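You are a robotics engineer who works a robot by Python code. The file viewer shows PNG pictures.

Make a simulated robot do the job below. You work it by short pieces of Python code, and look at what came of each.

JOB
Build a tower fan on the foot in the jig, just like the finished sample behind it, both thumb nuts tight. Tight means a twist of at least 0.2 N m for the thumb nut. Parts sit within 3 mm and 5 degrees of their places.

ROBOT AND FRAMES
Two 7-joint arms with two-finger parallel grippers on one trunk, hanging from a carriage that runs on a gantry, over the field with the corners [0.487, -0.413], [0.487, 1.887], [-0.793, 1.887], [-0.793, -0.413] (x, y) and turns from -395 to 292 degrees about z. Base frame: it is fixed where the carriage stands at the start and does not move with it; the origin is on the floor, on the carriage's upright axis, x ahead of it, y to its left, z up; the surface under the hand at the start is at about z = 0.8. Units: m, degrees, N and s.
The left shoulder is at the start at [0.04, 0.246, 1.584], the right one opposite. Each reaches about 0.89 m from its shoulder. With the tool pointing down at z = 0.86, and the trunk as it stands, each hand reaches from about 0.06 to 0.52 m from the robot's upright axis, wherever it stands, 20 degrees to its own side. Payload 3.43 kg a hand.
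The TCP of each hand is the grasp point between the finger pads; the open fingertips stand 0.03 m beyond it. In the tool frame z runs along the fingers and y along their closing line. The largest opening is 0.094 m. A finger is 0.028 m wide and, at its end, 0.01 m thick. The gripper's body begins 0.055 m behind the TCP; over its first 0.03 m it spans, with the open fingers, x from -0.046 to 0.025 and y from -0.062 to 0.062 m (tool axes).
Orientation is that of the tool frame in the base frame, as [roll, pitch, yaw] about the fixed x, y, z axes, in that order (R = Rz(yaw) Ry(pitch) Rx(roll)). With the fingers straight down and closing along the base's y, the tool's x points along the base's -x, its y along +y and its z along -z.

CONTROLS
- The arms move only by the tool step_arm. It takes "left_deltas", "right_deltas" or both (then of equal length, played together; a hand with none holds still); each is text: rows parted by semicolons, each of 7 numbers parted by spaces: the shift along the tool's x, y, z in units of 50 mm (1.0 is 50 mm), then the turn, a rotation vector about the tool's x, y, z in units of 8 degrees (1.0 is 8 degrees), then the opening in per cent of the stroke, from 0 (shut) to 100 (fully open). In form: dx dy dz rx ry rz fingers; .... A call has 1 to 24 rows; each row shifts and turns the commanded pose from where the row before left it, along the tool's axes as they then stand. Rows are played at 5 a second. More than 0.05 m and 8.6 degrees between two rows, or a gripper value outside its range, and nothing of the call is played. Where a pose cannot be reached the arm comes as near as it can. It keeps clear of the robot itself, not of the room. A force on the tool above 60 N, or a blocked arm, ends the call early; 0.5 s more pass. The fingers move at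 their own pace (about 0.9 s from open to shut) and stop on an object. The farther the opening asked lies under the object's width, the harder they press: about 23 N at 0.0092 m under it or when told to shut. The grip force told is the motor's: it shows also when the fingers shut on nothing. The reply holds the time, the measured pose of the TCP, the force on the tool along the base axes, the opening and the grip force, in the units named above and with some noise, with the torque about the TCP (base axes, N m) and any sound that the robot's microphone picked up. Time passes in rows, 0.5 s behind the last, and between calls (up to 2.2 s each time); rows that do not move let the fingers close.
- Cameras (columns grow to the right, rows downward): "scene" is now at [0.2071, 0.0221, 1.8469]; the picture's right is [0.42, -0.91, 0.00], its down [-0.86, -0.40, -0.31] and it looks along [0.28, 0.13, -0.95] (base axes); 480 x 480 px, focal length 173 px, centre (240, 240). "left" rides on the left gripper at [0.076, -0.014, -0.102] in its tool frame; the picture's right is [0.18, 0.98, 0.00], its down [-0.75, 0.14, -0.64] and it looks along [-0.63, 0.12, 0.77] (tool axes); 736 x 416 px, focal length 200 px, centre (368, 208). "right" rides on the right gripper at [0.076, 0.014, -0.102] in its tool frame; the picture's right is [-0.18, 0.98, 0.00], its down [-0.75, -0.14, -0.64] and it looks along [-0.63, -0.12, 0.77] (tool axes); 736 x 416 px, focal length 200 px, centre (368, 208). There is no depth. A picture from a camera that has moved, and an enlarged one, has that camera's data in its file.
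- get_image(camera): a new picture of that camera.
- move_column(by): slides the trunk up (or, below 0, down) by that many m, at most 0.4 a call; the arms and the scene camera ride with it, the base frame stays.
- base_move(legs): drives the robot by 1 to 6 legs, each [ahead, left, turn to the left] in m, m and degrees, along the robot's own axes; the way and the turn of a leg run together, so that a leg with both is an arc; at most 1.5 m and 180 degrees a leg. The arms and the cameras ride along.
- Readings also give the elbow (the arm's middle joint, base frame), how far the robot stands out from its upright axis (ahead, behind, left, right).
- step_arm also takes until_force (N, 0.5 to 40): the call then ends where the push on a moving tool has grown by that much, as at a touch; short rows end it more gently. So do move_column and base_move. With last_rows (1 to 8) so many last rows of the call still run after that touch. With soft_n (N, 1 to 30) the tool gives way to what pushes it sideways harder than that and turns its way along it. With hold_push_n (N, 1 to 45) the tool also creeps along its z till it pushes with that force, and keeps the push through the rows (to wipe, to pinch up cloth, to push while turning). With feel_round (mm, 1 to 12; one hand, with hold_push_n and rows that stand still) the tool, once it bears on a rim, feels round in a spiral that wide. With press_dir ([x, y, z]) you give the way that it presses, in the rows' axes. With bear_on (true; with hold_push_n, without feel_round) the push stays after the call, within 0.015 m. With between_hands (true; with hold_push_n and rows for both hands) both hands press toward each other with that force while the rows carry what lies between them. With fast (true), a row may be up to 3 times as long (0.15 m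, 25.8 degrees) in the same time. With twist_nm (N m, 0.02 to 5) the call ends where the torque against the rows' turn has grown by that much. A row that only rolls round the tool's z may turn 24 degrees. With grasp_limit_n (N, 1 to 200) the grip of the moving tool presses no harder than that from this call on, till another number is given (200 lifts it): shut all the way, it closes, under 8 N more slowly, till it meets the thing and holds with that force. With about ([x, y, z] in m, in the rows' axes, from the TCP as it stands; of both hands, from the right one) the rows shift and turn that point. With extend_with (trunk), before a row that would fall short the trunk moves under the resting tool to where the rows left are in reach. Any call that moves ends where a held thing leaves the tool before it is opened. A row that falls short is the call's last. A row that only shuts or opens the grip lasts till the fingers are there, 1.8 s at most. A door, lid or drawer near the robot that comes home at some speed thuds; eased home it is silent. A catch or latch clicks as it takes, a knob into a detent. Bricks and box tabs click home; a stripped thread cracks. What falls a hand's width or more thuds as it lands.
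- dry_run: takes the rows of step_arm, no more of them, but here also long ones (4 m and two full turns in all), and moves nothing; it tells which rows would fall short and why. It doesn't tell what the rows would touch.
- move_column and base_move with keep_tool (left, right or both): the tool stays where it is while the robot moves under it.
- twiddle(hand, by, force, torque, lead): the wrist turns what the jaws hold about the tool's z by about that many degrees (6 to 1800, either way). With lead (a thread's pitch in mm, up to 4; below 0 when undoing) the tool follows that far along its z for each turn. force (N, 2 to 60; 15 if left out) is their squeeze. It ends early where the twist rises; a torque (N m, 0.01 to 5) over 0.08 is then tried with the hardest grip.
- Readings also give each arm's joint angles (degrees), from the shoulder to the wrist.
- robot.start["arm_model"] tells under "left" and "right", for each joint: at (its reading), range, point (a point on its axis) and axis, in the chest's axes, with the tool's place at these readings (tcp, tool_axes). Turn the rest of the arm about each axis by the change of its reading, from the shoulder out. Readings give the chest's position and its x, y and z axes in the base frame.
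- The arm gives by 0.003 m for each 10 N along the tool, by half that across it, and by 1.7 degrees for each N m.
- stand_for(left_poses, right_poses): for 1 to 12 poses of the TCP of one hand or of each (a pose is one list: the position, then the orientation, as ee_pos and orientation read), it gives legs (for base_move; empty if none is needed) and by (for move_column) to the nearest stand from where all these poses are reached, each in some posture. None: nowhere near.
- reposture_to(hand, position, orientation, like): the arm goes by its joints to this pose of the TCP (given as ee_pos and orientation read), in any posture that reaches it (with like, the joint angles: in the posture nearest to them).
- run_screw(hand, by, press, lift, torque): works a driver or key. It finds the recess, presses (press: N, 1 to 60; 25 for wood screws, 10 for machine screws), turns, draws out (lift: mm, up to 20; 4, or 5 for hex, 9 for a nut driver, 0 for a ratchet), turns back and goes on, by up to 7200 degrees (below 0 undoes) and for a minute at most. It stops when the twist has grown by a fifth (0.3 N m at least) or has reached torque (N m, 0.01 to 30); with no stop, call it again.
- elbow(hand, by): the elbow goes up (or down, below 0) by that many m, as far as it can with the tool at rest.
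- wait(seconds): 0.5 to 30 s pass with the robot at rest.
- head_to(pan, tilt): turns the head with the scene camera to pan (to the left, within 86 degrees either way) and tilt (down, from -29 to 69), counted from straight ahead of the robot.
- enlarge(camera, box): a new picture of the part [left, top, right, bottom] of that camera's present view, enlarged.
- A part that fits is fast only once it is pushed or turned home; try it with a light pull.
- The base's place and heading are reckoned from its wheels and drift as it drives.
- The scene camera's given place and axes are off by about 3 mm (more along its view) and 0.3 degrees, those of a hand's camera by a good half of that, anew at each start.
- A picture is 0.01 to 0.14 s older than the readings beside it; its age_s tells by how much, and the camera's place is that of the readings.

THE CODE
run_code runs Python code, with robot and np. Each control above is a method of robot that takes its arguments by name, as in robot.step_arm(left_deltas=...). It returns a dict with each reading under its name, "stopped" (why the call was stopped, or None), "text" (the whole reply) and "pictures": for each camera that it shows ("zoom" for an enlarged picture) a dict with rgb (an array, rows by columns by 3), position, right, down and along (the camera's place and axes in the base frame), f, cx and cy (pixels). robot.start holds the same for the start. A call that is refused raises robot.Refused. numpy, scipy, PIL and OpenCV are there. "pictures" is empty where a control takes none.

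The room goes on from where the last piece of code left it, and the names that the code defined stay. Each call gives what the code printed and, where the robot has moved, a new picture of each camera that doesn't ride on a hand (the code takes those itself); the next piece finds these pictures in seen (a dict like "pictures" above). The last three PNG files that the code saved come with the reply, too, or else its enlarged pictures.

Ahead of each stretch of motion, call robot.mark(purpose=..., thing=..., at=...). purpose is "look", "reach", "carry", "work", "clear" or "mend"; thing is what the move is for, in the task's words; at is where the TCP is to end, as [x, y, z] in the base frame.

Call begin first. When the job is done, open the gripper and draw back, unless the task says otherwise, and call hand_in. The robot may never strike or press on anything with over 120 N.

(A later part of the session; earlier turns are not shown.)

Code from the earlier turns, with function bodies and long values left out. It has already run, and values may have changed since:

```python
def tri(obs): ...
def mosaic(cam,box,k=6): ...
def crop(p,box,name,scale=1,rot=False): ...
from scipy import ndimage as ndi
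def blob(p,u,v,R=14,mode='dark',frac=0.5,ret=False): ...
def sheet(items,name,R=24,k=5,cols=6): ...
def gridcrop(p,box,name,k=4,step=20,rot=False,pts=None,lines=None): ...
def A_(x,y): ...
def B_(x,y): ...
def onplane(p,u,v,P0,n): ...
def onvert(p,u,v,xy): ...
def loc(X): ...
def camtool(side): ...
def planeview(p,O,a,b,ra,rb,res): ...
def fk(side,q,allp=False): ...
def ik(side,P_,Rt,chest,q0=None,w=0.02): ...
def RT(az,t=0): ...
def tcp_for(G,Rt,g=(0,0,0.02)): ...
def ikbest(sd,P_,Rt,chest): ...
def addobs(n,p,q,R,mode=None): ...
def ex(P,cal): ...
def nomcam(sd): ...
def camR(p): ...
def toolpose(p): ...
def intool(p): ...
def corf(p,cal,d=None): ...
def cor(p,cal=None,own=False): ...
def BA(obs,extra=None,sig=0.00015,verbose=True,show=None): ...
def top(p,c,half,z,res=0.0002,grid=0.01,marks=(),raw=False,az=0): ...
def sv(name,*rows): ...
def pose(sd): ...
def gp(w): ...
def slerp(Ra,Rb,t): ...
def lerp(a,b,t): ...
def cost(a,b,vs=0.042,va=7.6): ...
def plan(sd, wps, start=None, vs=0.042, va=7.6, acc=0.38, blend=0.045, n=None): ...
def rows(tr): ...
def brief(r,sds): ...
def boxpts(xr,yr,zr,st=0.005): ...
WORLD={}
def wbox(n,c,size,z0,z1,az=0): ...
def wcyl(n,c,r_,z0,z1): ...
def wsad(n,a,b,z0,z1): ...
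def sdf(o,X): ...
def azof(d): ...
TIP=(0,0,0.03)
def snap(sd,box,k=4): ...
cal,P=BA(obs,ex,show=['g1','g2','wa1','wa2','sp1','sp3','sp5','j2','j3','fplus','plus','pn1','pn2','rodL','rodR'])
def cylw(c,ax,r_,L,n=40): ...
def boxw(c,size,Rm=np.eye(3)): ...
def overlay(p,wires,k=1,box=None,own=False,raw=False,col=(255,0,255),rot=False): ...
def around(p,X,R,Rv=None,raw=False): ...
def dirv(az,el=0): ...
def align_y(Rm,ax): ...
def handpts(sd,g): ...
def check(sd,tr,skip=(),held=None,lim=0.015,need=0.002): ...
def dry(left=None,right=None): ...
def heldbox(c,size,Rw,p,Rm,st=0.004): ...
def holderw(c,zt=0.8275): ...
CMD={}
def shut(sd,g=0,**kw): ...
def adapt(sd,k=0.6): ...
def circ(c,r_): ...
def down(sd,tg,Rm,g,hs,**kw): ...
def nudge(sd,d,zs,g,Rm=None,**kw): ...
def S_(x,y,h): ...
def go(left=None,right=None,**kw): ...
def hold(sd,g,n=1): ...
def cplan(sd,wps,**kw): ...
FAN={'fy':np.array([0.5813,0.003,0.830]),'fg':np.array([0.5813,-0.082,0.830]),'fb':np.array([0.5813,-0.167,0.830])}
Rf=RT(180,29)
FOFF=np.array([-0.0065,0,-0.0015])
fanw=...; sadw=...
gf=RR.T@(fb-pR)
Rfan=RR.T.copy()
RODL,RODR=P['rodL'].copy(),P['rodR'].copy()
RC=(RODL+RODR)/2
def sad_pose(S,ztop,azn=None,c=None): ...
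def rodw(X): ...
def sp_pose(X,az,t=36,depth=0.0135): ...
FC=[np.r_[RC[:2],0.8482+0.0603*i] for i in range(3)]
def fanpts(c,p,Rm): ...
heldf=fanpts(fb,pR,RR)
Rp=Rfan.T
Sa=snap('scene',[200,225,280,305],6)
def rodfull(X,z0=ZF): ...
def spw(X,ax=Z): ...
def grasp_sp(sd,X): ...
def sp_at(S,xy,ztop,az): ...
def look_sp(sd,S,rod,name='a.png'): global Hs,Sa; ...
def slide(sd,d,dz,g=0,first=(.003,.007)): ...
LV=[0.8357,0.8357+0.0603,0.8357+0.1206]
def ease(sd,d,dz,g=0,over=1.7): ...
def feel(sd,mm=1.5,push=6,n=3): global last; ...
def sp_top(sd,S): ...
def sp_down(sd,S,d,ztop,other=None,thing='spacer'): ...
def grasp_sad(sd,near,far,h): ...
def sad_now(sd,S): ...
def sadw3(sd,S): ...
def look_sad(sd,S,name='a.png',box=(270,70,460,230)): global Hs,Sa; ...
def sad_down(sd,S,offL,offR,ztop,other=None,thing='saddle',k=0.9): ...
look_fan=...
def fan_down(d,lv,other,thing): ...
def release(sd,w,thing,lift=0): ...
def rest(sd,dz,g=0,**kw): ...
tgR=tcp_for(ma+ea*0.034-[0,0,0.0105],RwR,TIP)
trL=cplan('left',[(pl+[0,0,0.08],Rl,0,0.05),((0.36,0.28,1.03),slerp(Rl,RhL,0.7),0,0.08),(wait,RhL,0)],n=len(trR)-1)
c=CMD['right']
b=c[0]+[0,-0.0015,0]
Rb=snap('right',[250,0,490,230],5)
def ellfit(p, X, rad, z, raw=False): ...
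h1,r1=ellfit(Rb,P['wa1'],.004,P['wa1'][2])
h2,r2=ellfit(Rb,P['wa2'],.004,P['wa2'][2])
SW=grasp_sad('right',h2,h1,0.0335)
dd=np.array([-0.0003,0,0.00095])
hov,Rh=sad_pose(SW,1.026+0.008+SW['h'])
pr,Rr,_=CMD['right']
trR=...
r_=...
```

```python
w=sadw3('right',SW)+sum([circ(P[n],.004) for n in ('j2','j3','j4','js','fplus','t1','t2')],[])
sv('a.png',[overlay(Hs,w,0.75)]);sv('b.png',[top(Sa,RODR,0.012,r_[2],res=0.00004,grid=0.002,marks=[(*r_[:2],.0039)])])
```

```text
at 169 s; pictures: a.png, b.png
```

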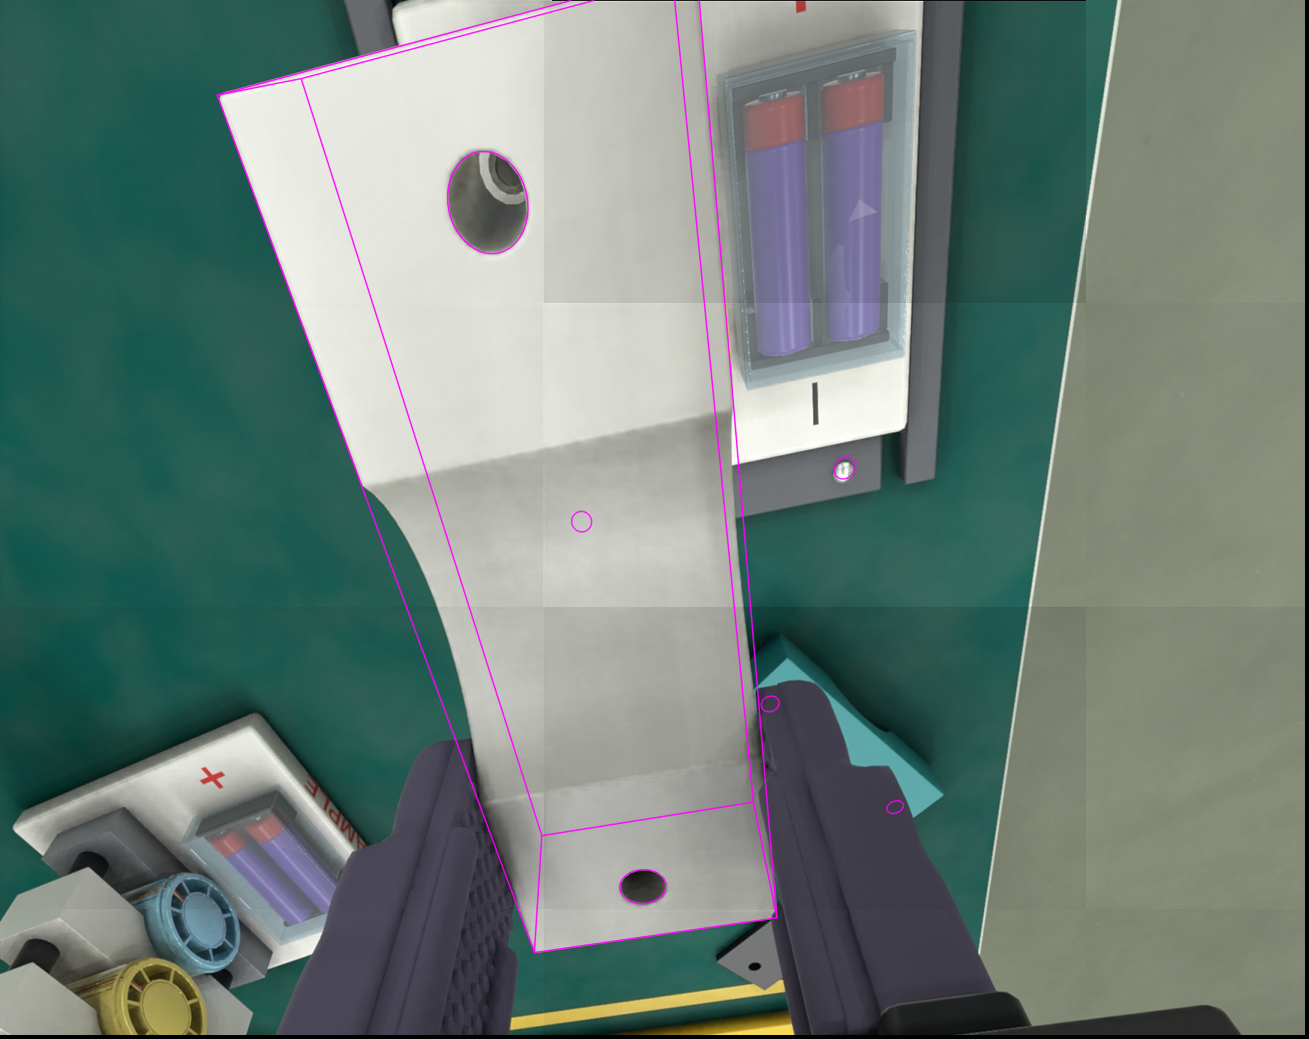

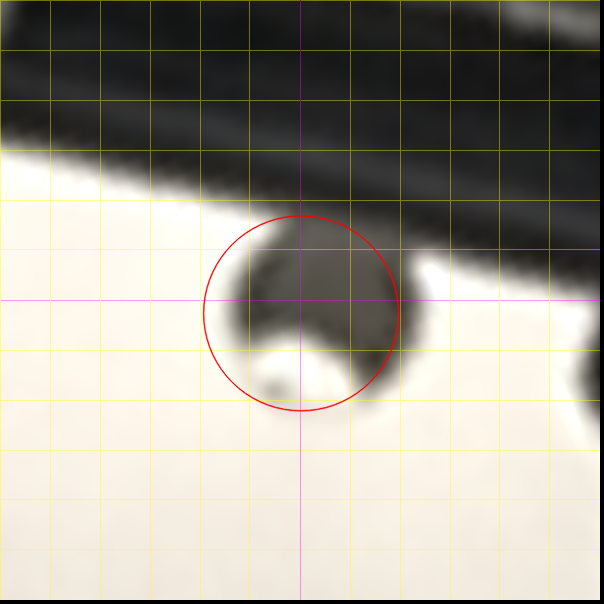

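```python
r=sad_down('right',SW,(-0.4,-0.7),(-0.5,-0.7),LV[2],thing='second white saddle',k=0.8)
l_,r_=look_sad('right',SW,box=(230,0,520,230))
w=sadw3('right',SW)+sum([circ(P[n],.004) for n in ('j4','fplus')],[])
sv('a.png',[overlay(Hs,w,0.75)]);Lb=snap('left',[290,60,450,230],6);sv('b.png',[overlay(Lb,sadw3('right',SW))])
```

```text
right t 171.0 F [-1.1, 1.0, 0.8] M [0.04, 0.01, -0.03] open 0.0435 grip 23.1 q [71.2, 2.7, -108.5, 95.3, -65.8, -20.4, 90.3] chest z 1.5348
  >> right joints allow a turn about the tool's z of: [90.0, -290.0]
  >> stopped in row 4 (right hand): the force on the tool changed by as much as was asked; the commanded pose now lies on the row's line, as far along as the tool got
  STOPPED stopped in row 4 (right hand): the force on the tool changed by as much as was asked; the commanded pose now lies on the row's line, as far along as the tool got
  at [0.4671 0.1967 1.064 ] err mm [ 0.5 -0.8 90.3] deg [ 0.24  0.14 -0.12] rows 9
holes [0.467  0.2132 1.0443] [0.4669 0.1212 1.0437] to go 0.08772381979627453
holes [0.467  0.2132 1.0443] [0.4669 0.1212 1.0437] off [ 0.65 -0.13] [ 0.47 -0.24] up [ 0.0043 -0.0061  1.    ]
at 171 s; pictures: scene, a.png, b.png
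```

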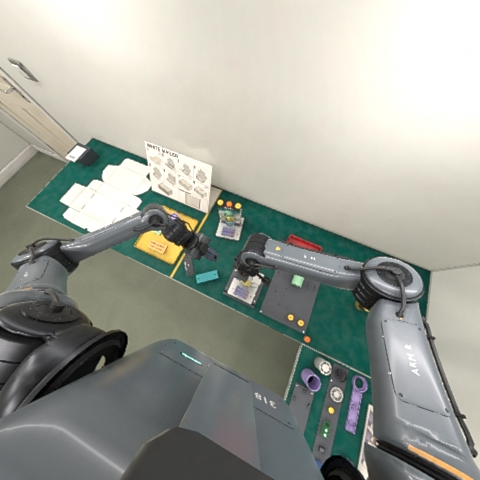

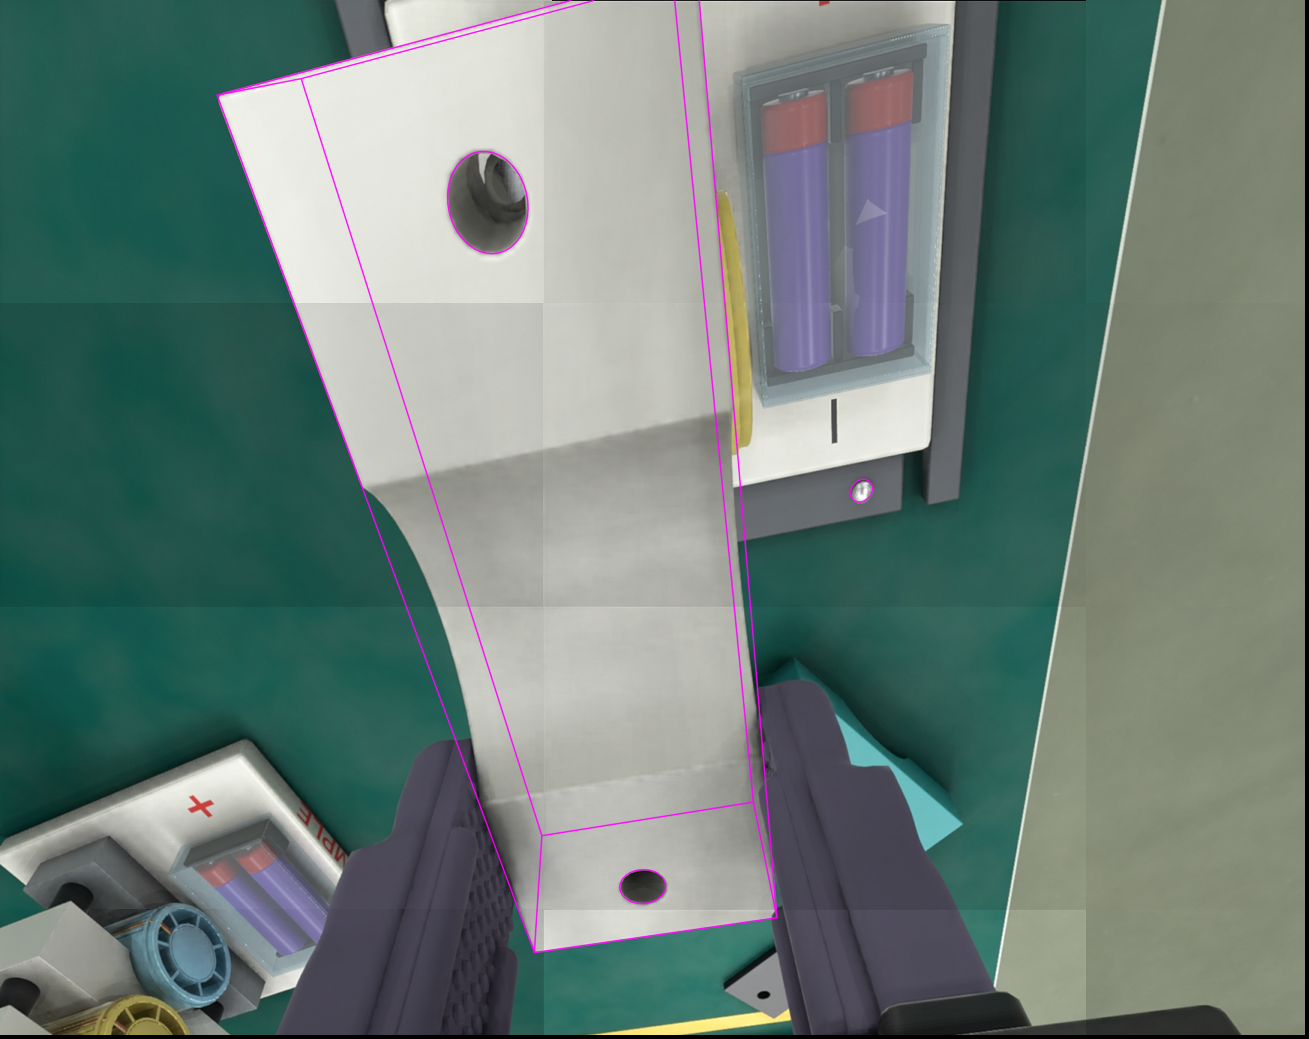

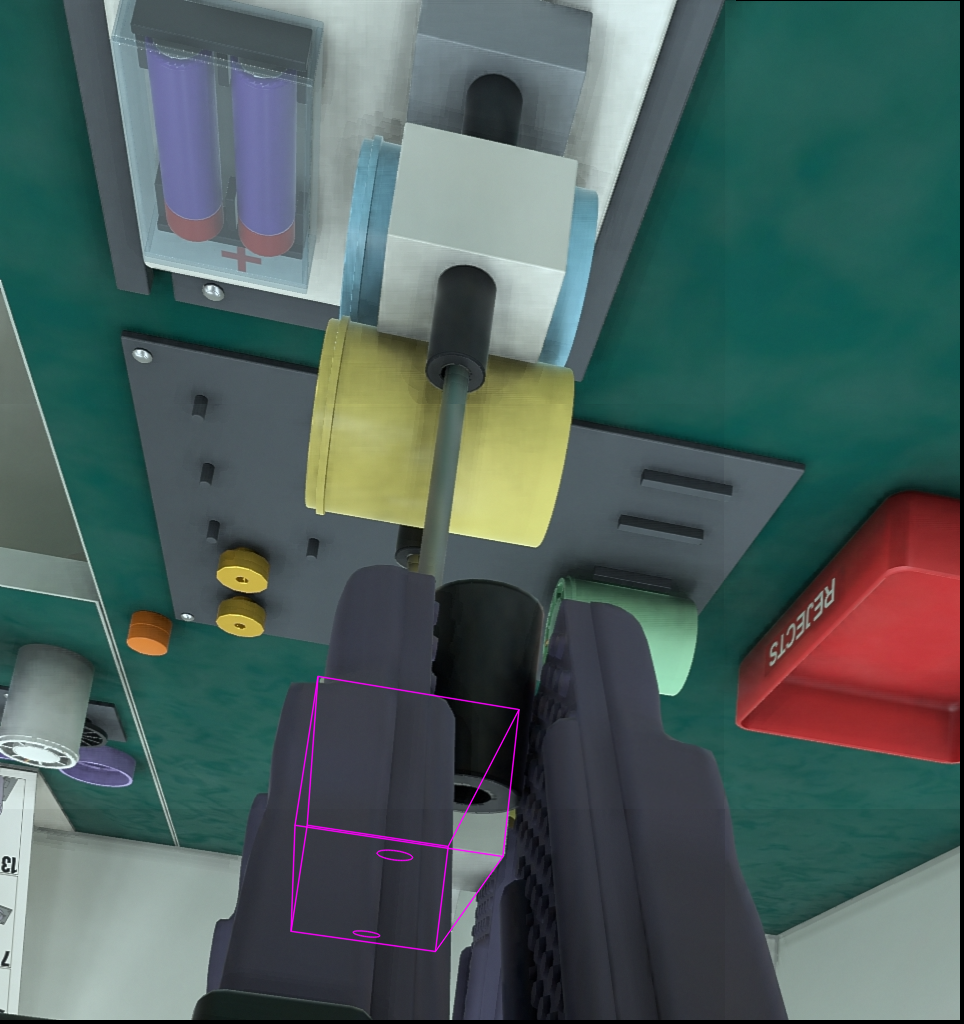

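```python
sv('b.png',[top(Sa,RODR,0.012,r_[2],res=0.00004,grid=0.002,marks=[(*r_[:2],.0039)])])
print(CMD['right'][0],pose('right')[0])
```

```text
[0.4666 0.1976 1.0637] [0.4671 0.1967 1.064 ]
at 171 s; pictures: b.png
```

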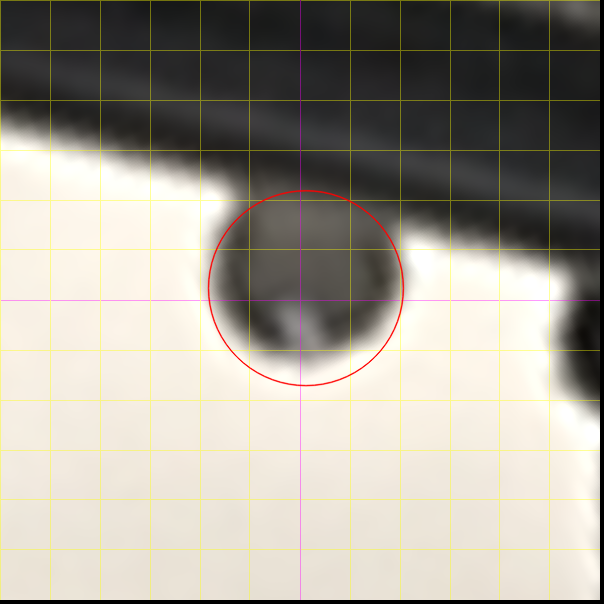

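```python
c=CMD['right'];p0,_=pose('right');b=np.r_[c[0][:2]+[-0.0009,0],p0[2]];dz=(l_[2]+r_[2])/2-LV[2]
hs=[-0.0008,0.0,0.004]+list(np.linspace(0.004,dz-0.004,5)[1:])+[dz-0.001,dz+0.003]
r=go(right=[c]+[(b+[0,0,-h],c[1],0) for h in hs],until_force=5)
l_,r_=look_sad('right',SW,box=(230,0,520,230));print(l_[2]-LV[2])
sv('a.png',[overlay(Hs,sadw3('right',SW),0.75)]);Lb=snap('left',[290,60,450,230],6);sv('b.png',[overlay(Lb,sadw3('right',SW))])
```

```text
right t 172.3 F [0.0, 0.0, 0.4] M [0.05, 0.02, 0.0] open 0.0435 grip 22.8 q [71.1, 2.7, -108.4, 95.3, -66.0, -20.5, 90.3] chest z 1.5348
  >> right joints allow a turn about the tool's z of: [90.0, -290.0]
  >> stopped in row 4 (right hand): the force on the tool changed by as much as was asked; the commanded pose now lies on the row's line, as far along as the tool got
  STOPPED stopped in row 4 (right hand): the force on the tool changed by as much as was asked; the commanded pose now lies on the row's line, as far along as the tool got
  at [0.467  0.1965 1.064 ] err mm [ 1.3 -1.1 90.7] deg [ 0.21  0.08 -0.12] rows 9
holes [0.4669 0.213  1.0443] [0.4668 0.121  1.0438] off [ 0.57 -0.29] [ 0.4  -0.41] up [ 0.0032 -0.0055  1.    ]
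0.08795581941261632
at 173 s; pictures: scene, a.png, b.png
```

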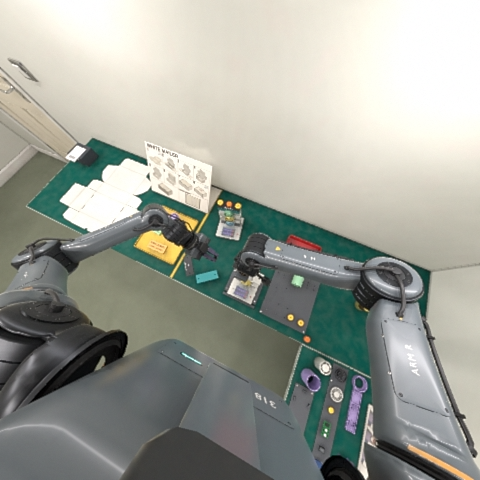

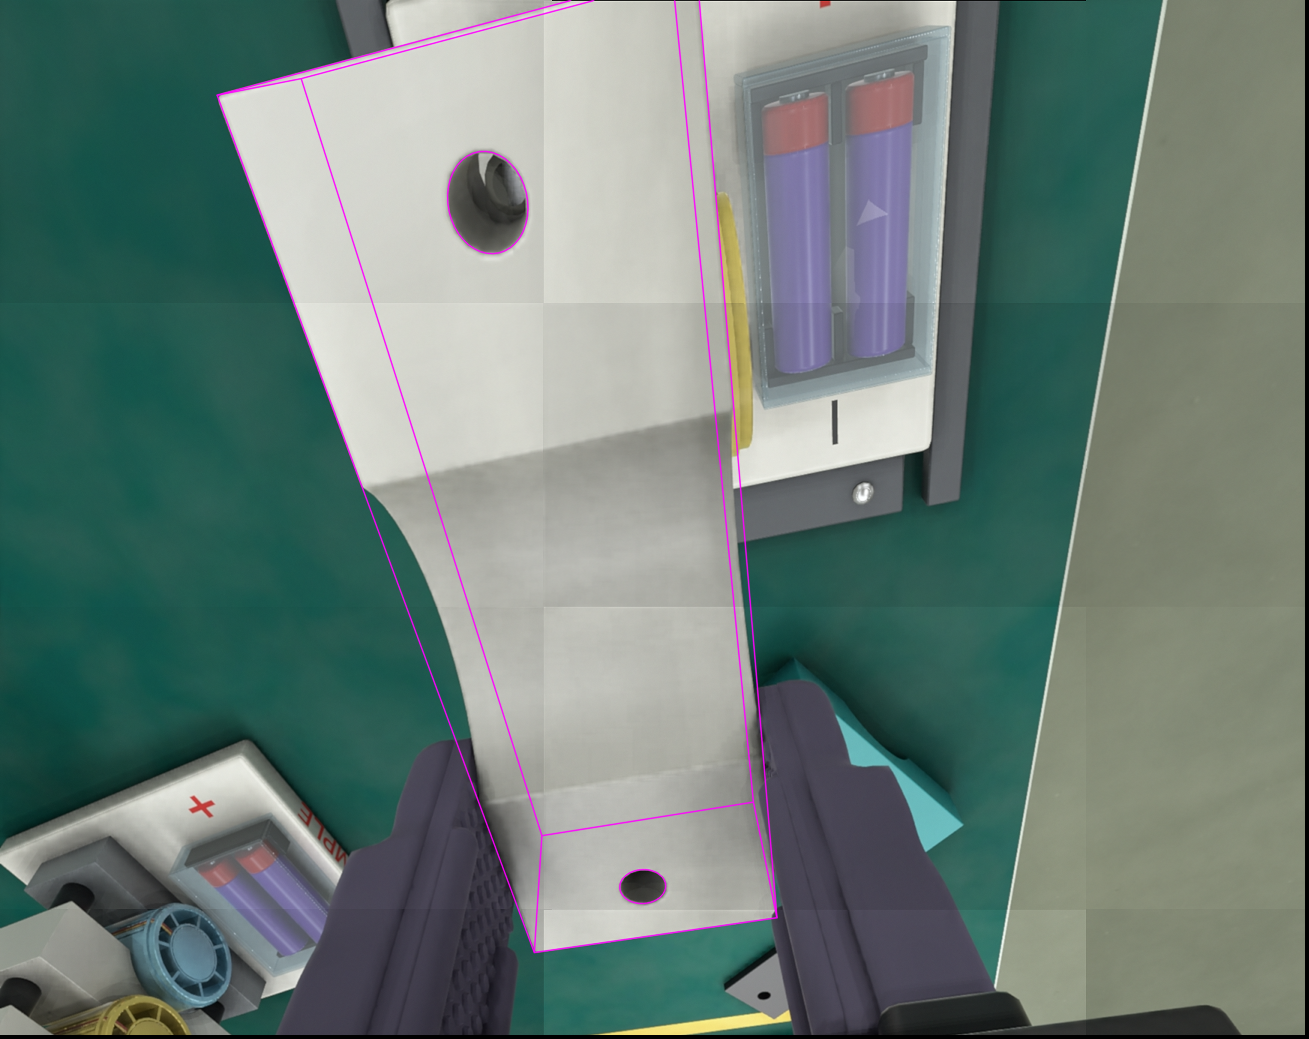

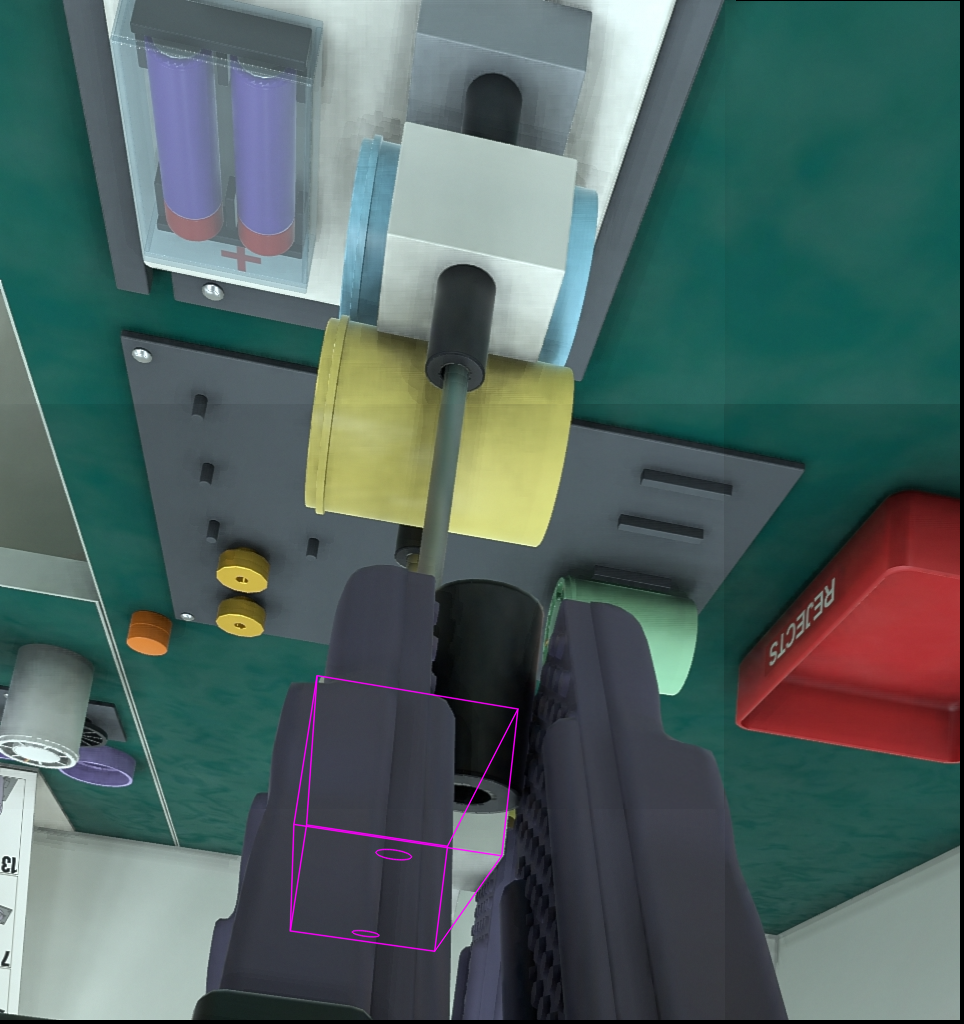

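```python
c=CMD['right'];p0,_=pose('right');b=np.r_[c[0][:2]+[-0.0005,0],p0[2]]
hs=[-0.002,-0.002,0.0,0.004]+list(np.linspace(0.004,dz-0.004,5)[1:])+[dz-0.001,dz+0.003]
r=go(right=[c]+[(b+[0,0,-h],c[1],0) for h in hs],until_force=5)
l_,r_=look_sad('right',SW,box=(230,0,520,230));print(l_[2]-LV[2])
sv('a.png',[overlay(Hs,sadw3('right',SW),0.6),top(Sa,RODR,0.012,r_[2],res=0.00004,grid=0.002,marks=[(*r_[:2],.0039)])]);Lb=snap('left',[290,60,450,230],6);sv('b.png',[overlay(Lb,sadw3('right',SW))])
```

```text
right t 177.8 F [0.7, 0.0, 0.5] M [0.05, -0.03, 0.0] open 0.0435 grip 22.6 q [62.5, 0.1, -114.3, 81.9, -55.9, -23.0, 79.3] chest z 1.5349
  >> right joints allow a turn about the tool's z of: [250.0, -270.0]
  >> stopped in row 10 (right hand): the force on the tool changed by as much as was asked; the commanded pose now lies on the row's line, as far along as the tool got
  STOPPED stopped in row 10 (right hand): the force on the tool changed by as much as was asked; the commanded pose now lies on the row's line, as far along as the tool got
  at [0.4646 0.1977 0.9752] err mm [-1.6  0.2  1.9] deg [-0.14 -0.09 -0.05] rows 10
holes [0.4645 0.214  0.9554] [0.4646 0.122  0.9554] off [-1.82  0.74] [-1.89  0.62] up [0.0004 0.0006 1.    ]
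-0.0009267124151601802
at 178 s; pictures: scene, a.png, b.png
```

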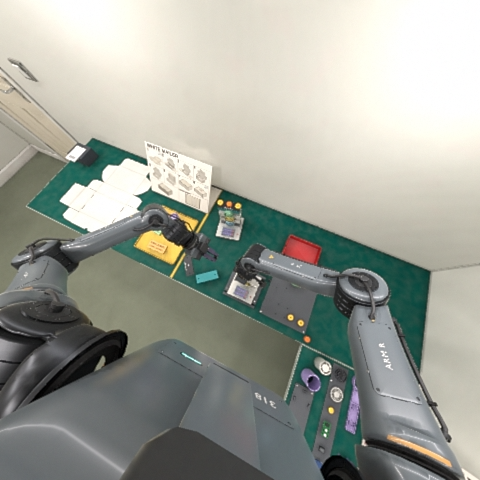

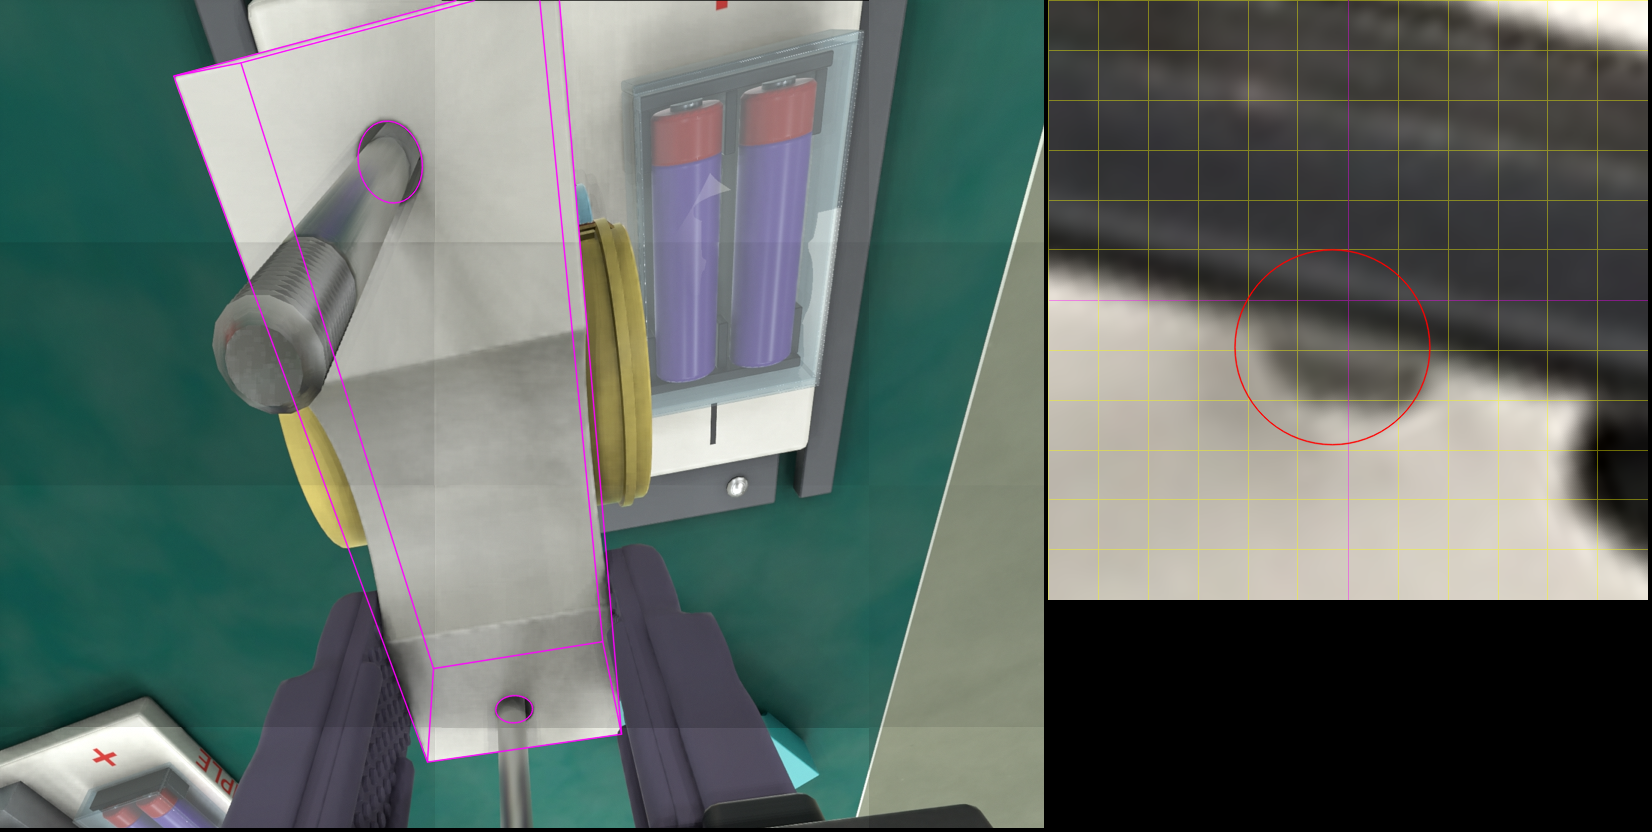

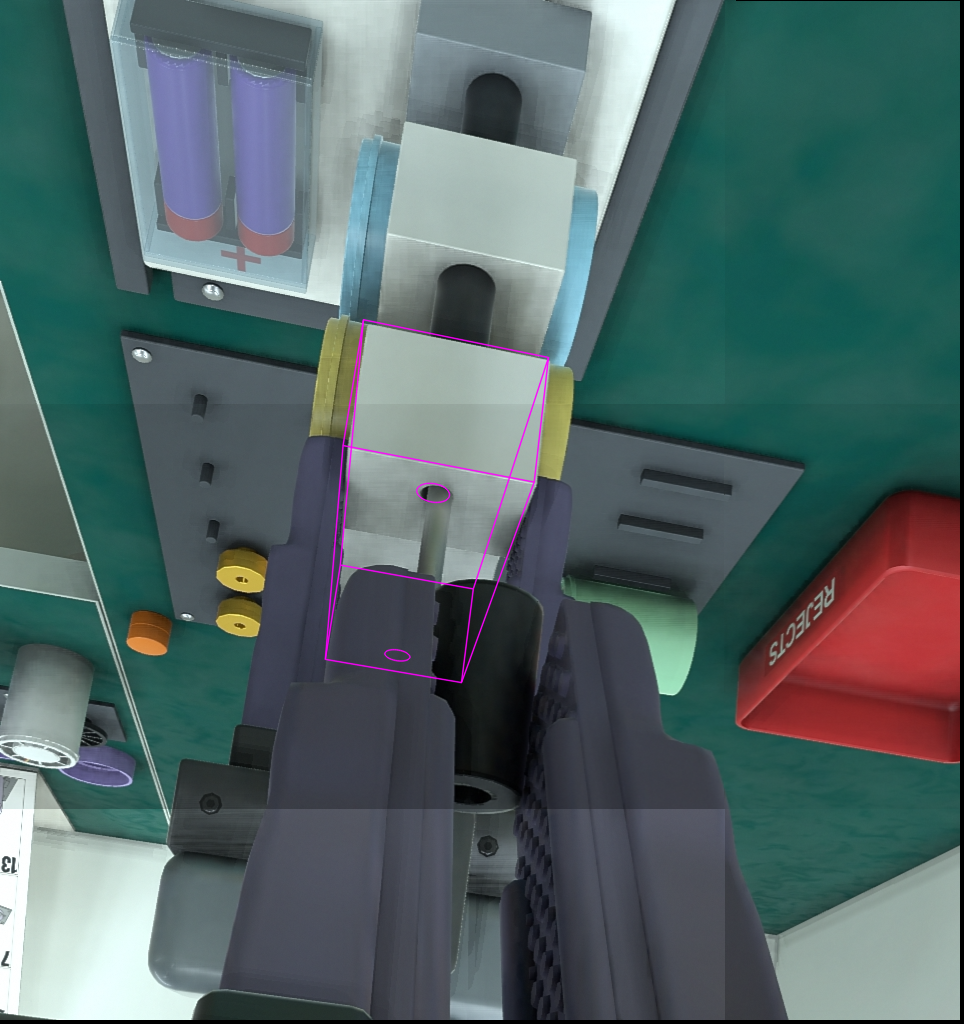

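```python
r=release('right',0.060,'second white saddle');wbox('tower',RC,(.044,.116),.8,.956);LV[2]=0.9558
tg=tcp_for(FAN['fg']+FOFF+[0,0.0003,0.0005],Rf,TIP);pr,Rr,_=CMD['right']
trR=cplan('right',[(pr+[0,-0.01,0.115],Rr,None,0.03),((0.50,0.0,1.07),slerp(Rr,Rf,0.55),gp(0.068),0.07),(tg+[-0.02,0,0.06],Rf,gp(0.068),0.035),(tg,Rf,gp(0.068))])
if all([check('right',trR,skip=[('finger','tower'),('finger','fan0')],need=0.004),dry(right=trR)]):
    robot.mark(purpose='reach',thing='green fan',at=tg.round(3).tolist())
    r=go(right=trR)
    Rb=snap('right',[270,90,470,240],5);pR,RR=pose('right');sv('b.png',[overlay(Rb,fanw(pR+RR@gf,RR@Rfan[:,0]))])
```

```text
right 19 rows; near: body-rodL 6mm@0, finger-fg 6mm@17
every row is in reach
right t 183.1 F [-0.4, 0.8, -0.4] M [-0.03, 0.02, -0.01] open 0.0677 grip 0.1 q [43.4, 34.2, -113.4, 77.1, -1.0, -40.5, 109.5] chest z 1.5348
  >> right joints allow a turn about the tool's z of: [180.0, -310.0]
  at [ 0.5608 -0.0842  0.8542] err mm [ 0.5 -1.5 -1. ] deg [-0.4  -0.04  0.05] rows 19
at 183 s; pictures: scene, b.png
```

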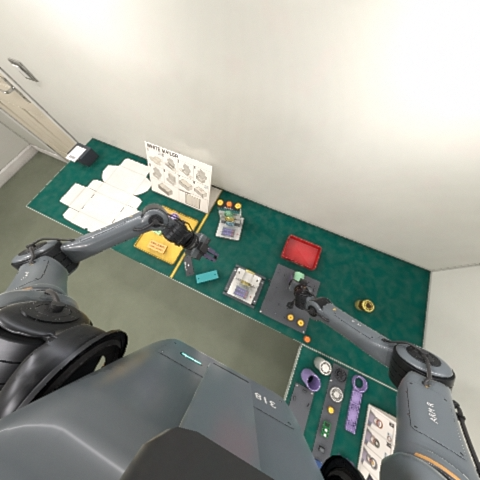

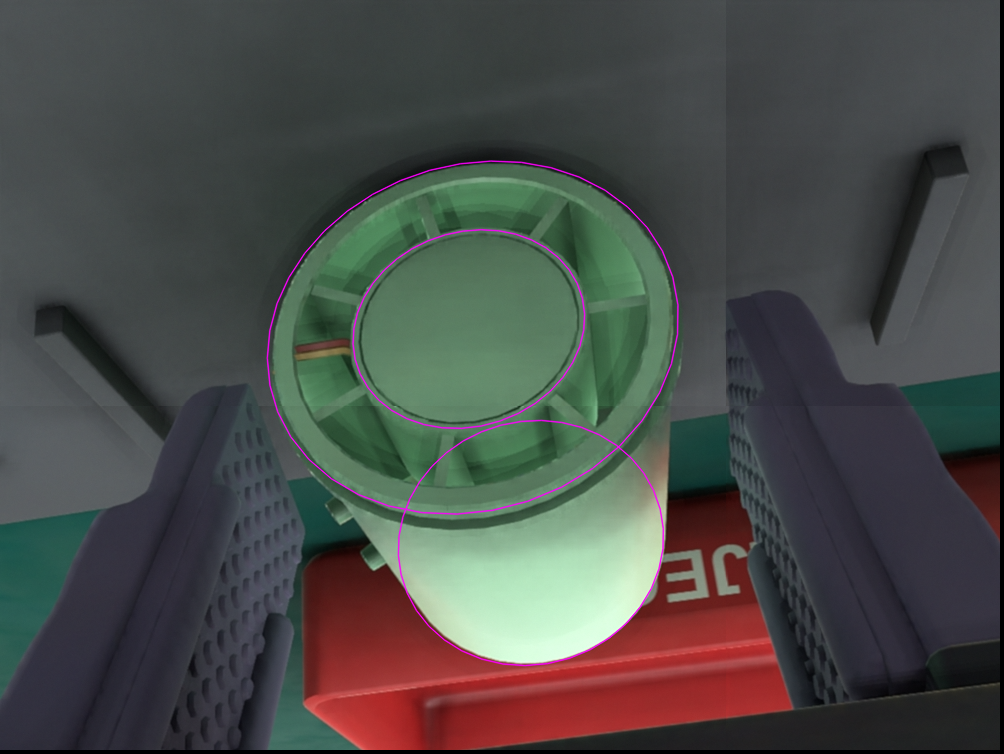

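```python
r=shut('right',0);del WORLD['fg']
pR,RR=pose('right');gf3=gf+RR.T@np.array([-0.0009,0,0.0002])
Rb=snap('right',[270,90,470,240],5);sv('b.png',[overlay(Rb,fanw(pR+RR@gf3,RR@Rfan[:,0]))])
FC[2][2]=0.9678
hov=tcp_for(FC[2]+[0,0,0.017],Rp,gf3);pr,Rr,_=CMD['right']
trR=cplan('right',[(pr+[-0.005,0,0.07],Rr,0,0.04),((0.385,0.0,1.02),Rp,0,0.07),(hov+[-0.085,0,0.02],Rp,0,0.035),(hov+[0,0,0.012],Rp,0,0.012),(hov,Rp,0)])
if 0.048<r['right_opening']<0.052 and all([check('right',trR,held=heldf),dry(right=trR)]):
    robot.mark(purpose='carry',thing='green fan to the top white saddle',at=hov.round(3).tolist())
    r=go(right=trR)
    look_fan(gf3,2)
```

```text
right t 184.4 F [0.5, 0.0, 0.4] M [0.02, -0.01, -0.02] open 0.0498 grip 23.1 q [43.4, 34.2, -113.4, 77.1, -1.0, -40.5, 109.5] chest z 1.5348
  >> left_mean force: [0.15, 0.09, -0.14]
  >> right_mean force: [-0.19, -0.05, 0.0]
  >> right joints allow a turn about the tool's z of: [180.0, -310.0]
  at [ 0.5607 -0.084   0.8543] err mm [ 0.2 -0.8 -0.6] deg [-0.25 -0.02  0.04] rows 1
right 15 rows; near: held-tower 3mm@15, finger-rodR 6mm@15, finger-rodL 6mm@15
every row is in reach
right t 187.9 F [-0.2, 1.0, -0.3] M [0.01, 0.01, 0.03] open 0.0498 grip 22.7 q [30.7, 17.9, -99.0, 103.1, 13.3, -84.7, 85.2] chest z 1.5352
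  >> right joints allow a turn about the tool's z of: [190.0, -360.0]
  at [0.4451 0.1659 1.011 ] err mm [-0.7 -1.3  0.6] deg [ 0.04 -0.19 -0.18] rows 15
fan [0.4658 0.1659 0.9855] [ 1.     -0.0032  0.0033]
at 188 s; pictures: scene, b.png, a.png, c.png
```

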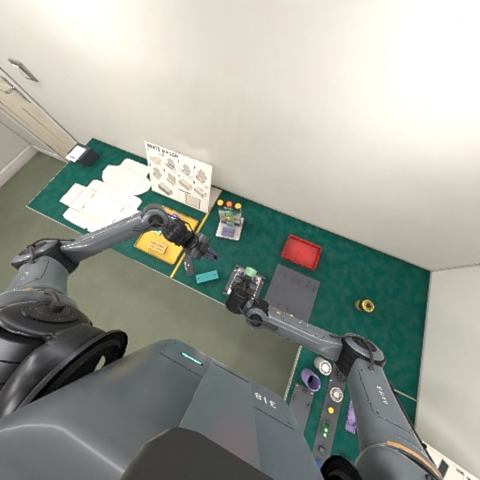

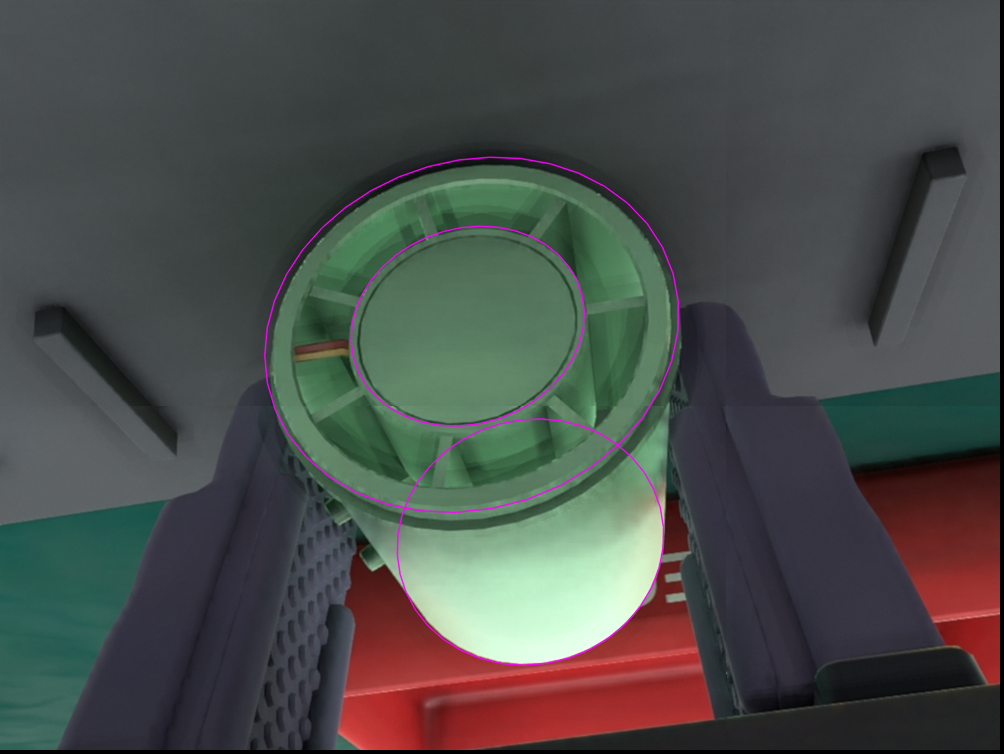

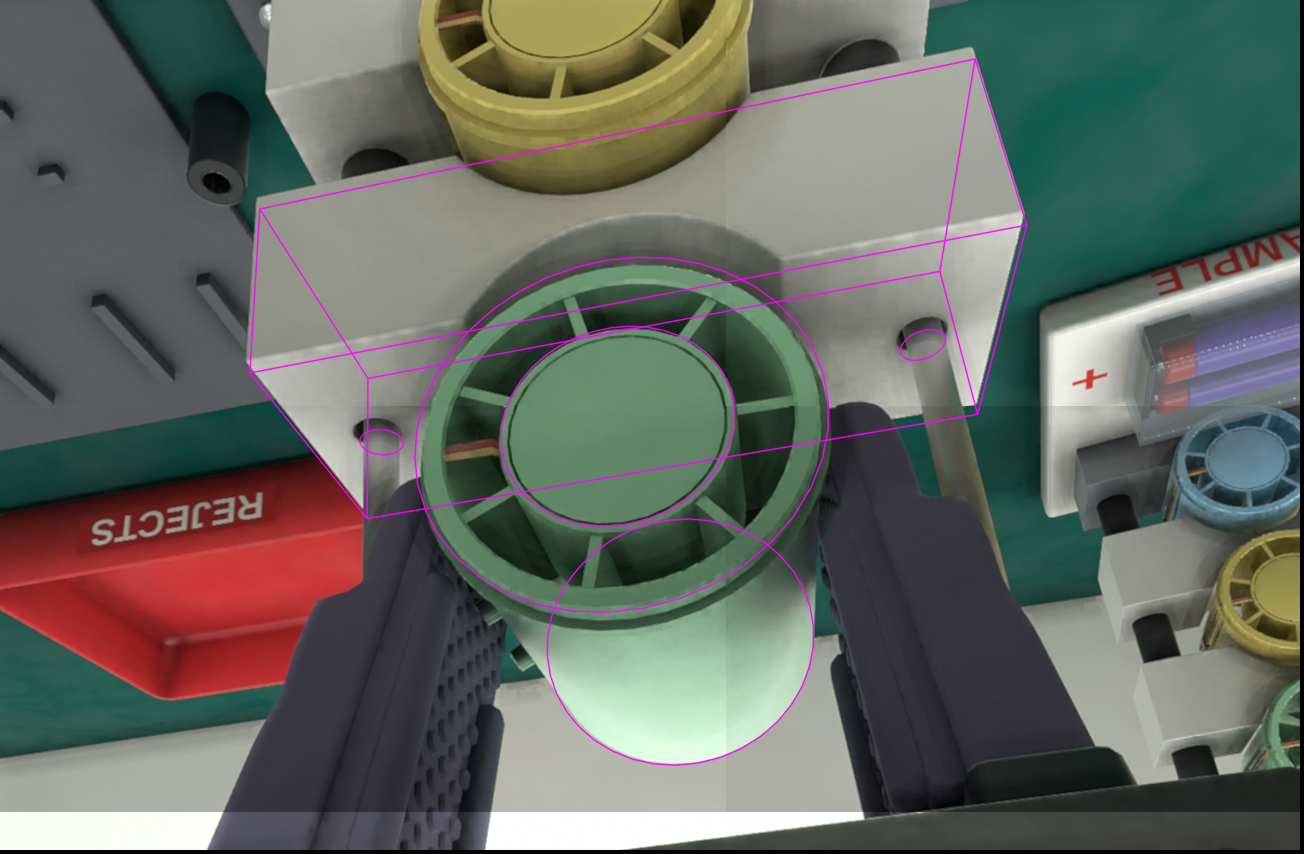

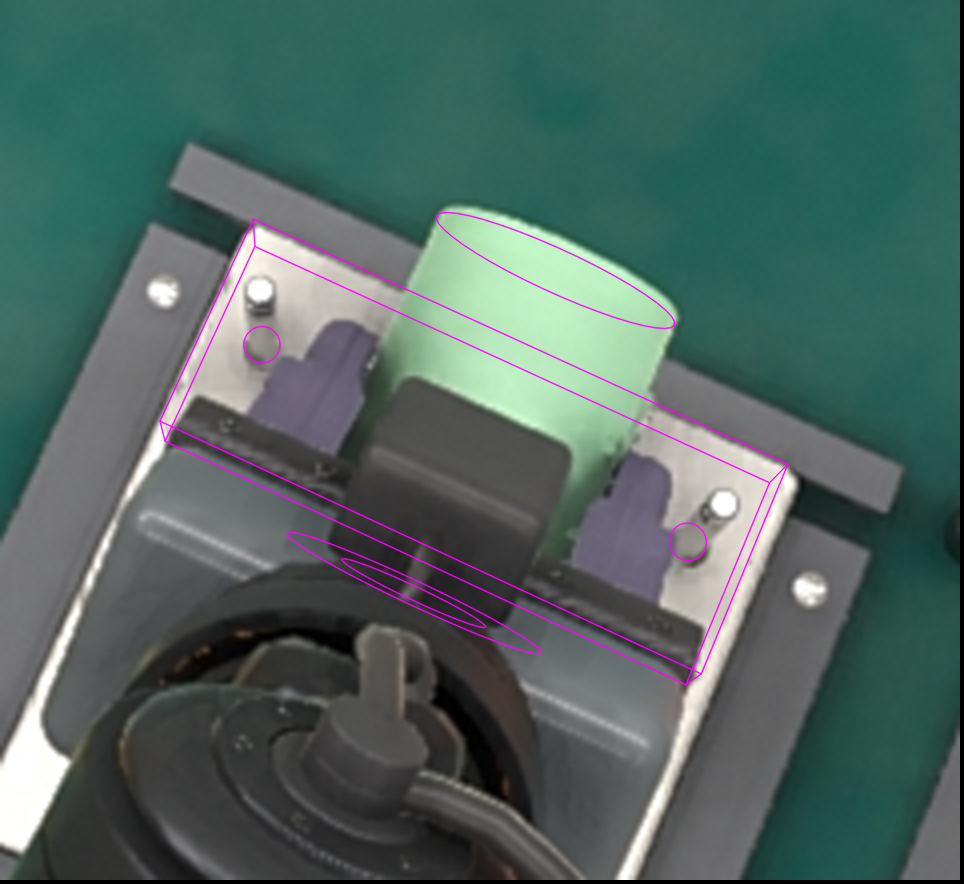

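```python
r=fan_down((-0.0005,0.0008),2,{},'green fan into the top white saddle')
look_fan(gf3,2)
```

```text
right t 189.7 F [0.6, -1.2, 0.7] M [0.03, -0.07, 0.0] open 0.0498 grip 22.5 q [30.3, 16.9, -100.1, 99.7, 13.8, -82.3, 85.9] chest z 1.5351
  >> right joints allow a turn about the tool's z of: [180.0, -360.0]
  >> stopped in row 5 (right hand): the force on the tool changed by as much as was asked; the commanded pose now lies on the row's line, as far along as the tool got
  STOPPED stopped in row 5 (right hand): the force on the tool changed by as much as was asked; the commanded pose now lies on the row's line, as far along as the tool got
  at [0.4443 0.1674 0.9917] err mm [-0.7 -0.1  2. ] deg [ 0.08 -0.01 -0.17] rows 5
fan [0.465  0.1675 0.9662] [ 1.     -0.0041  0.0013]
at 190 s; pictures: scene, a.png, c.png
```

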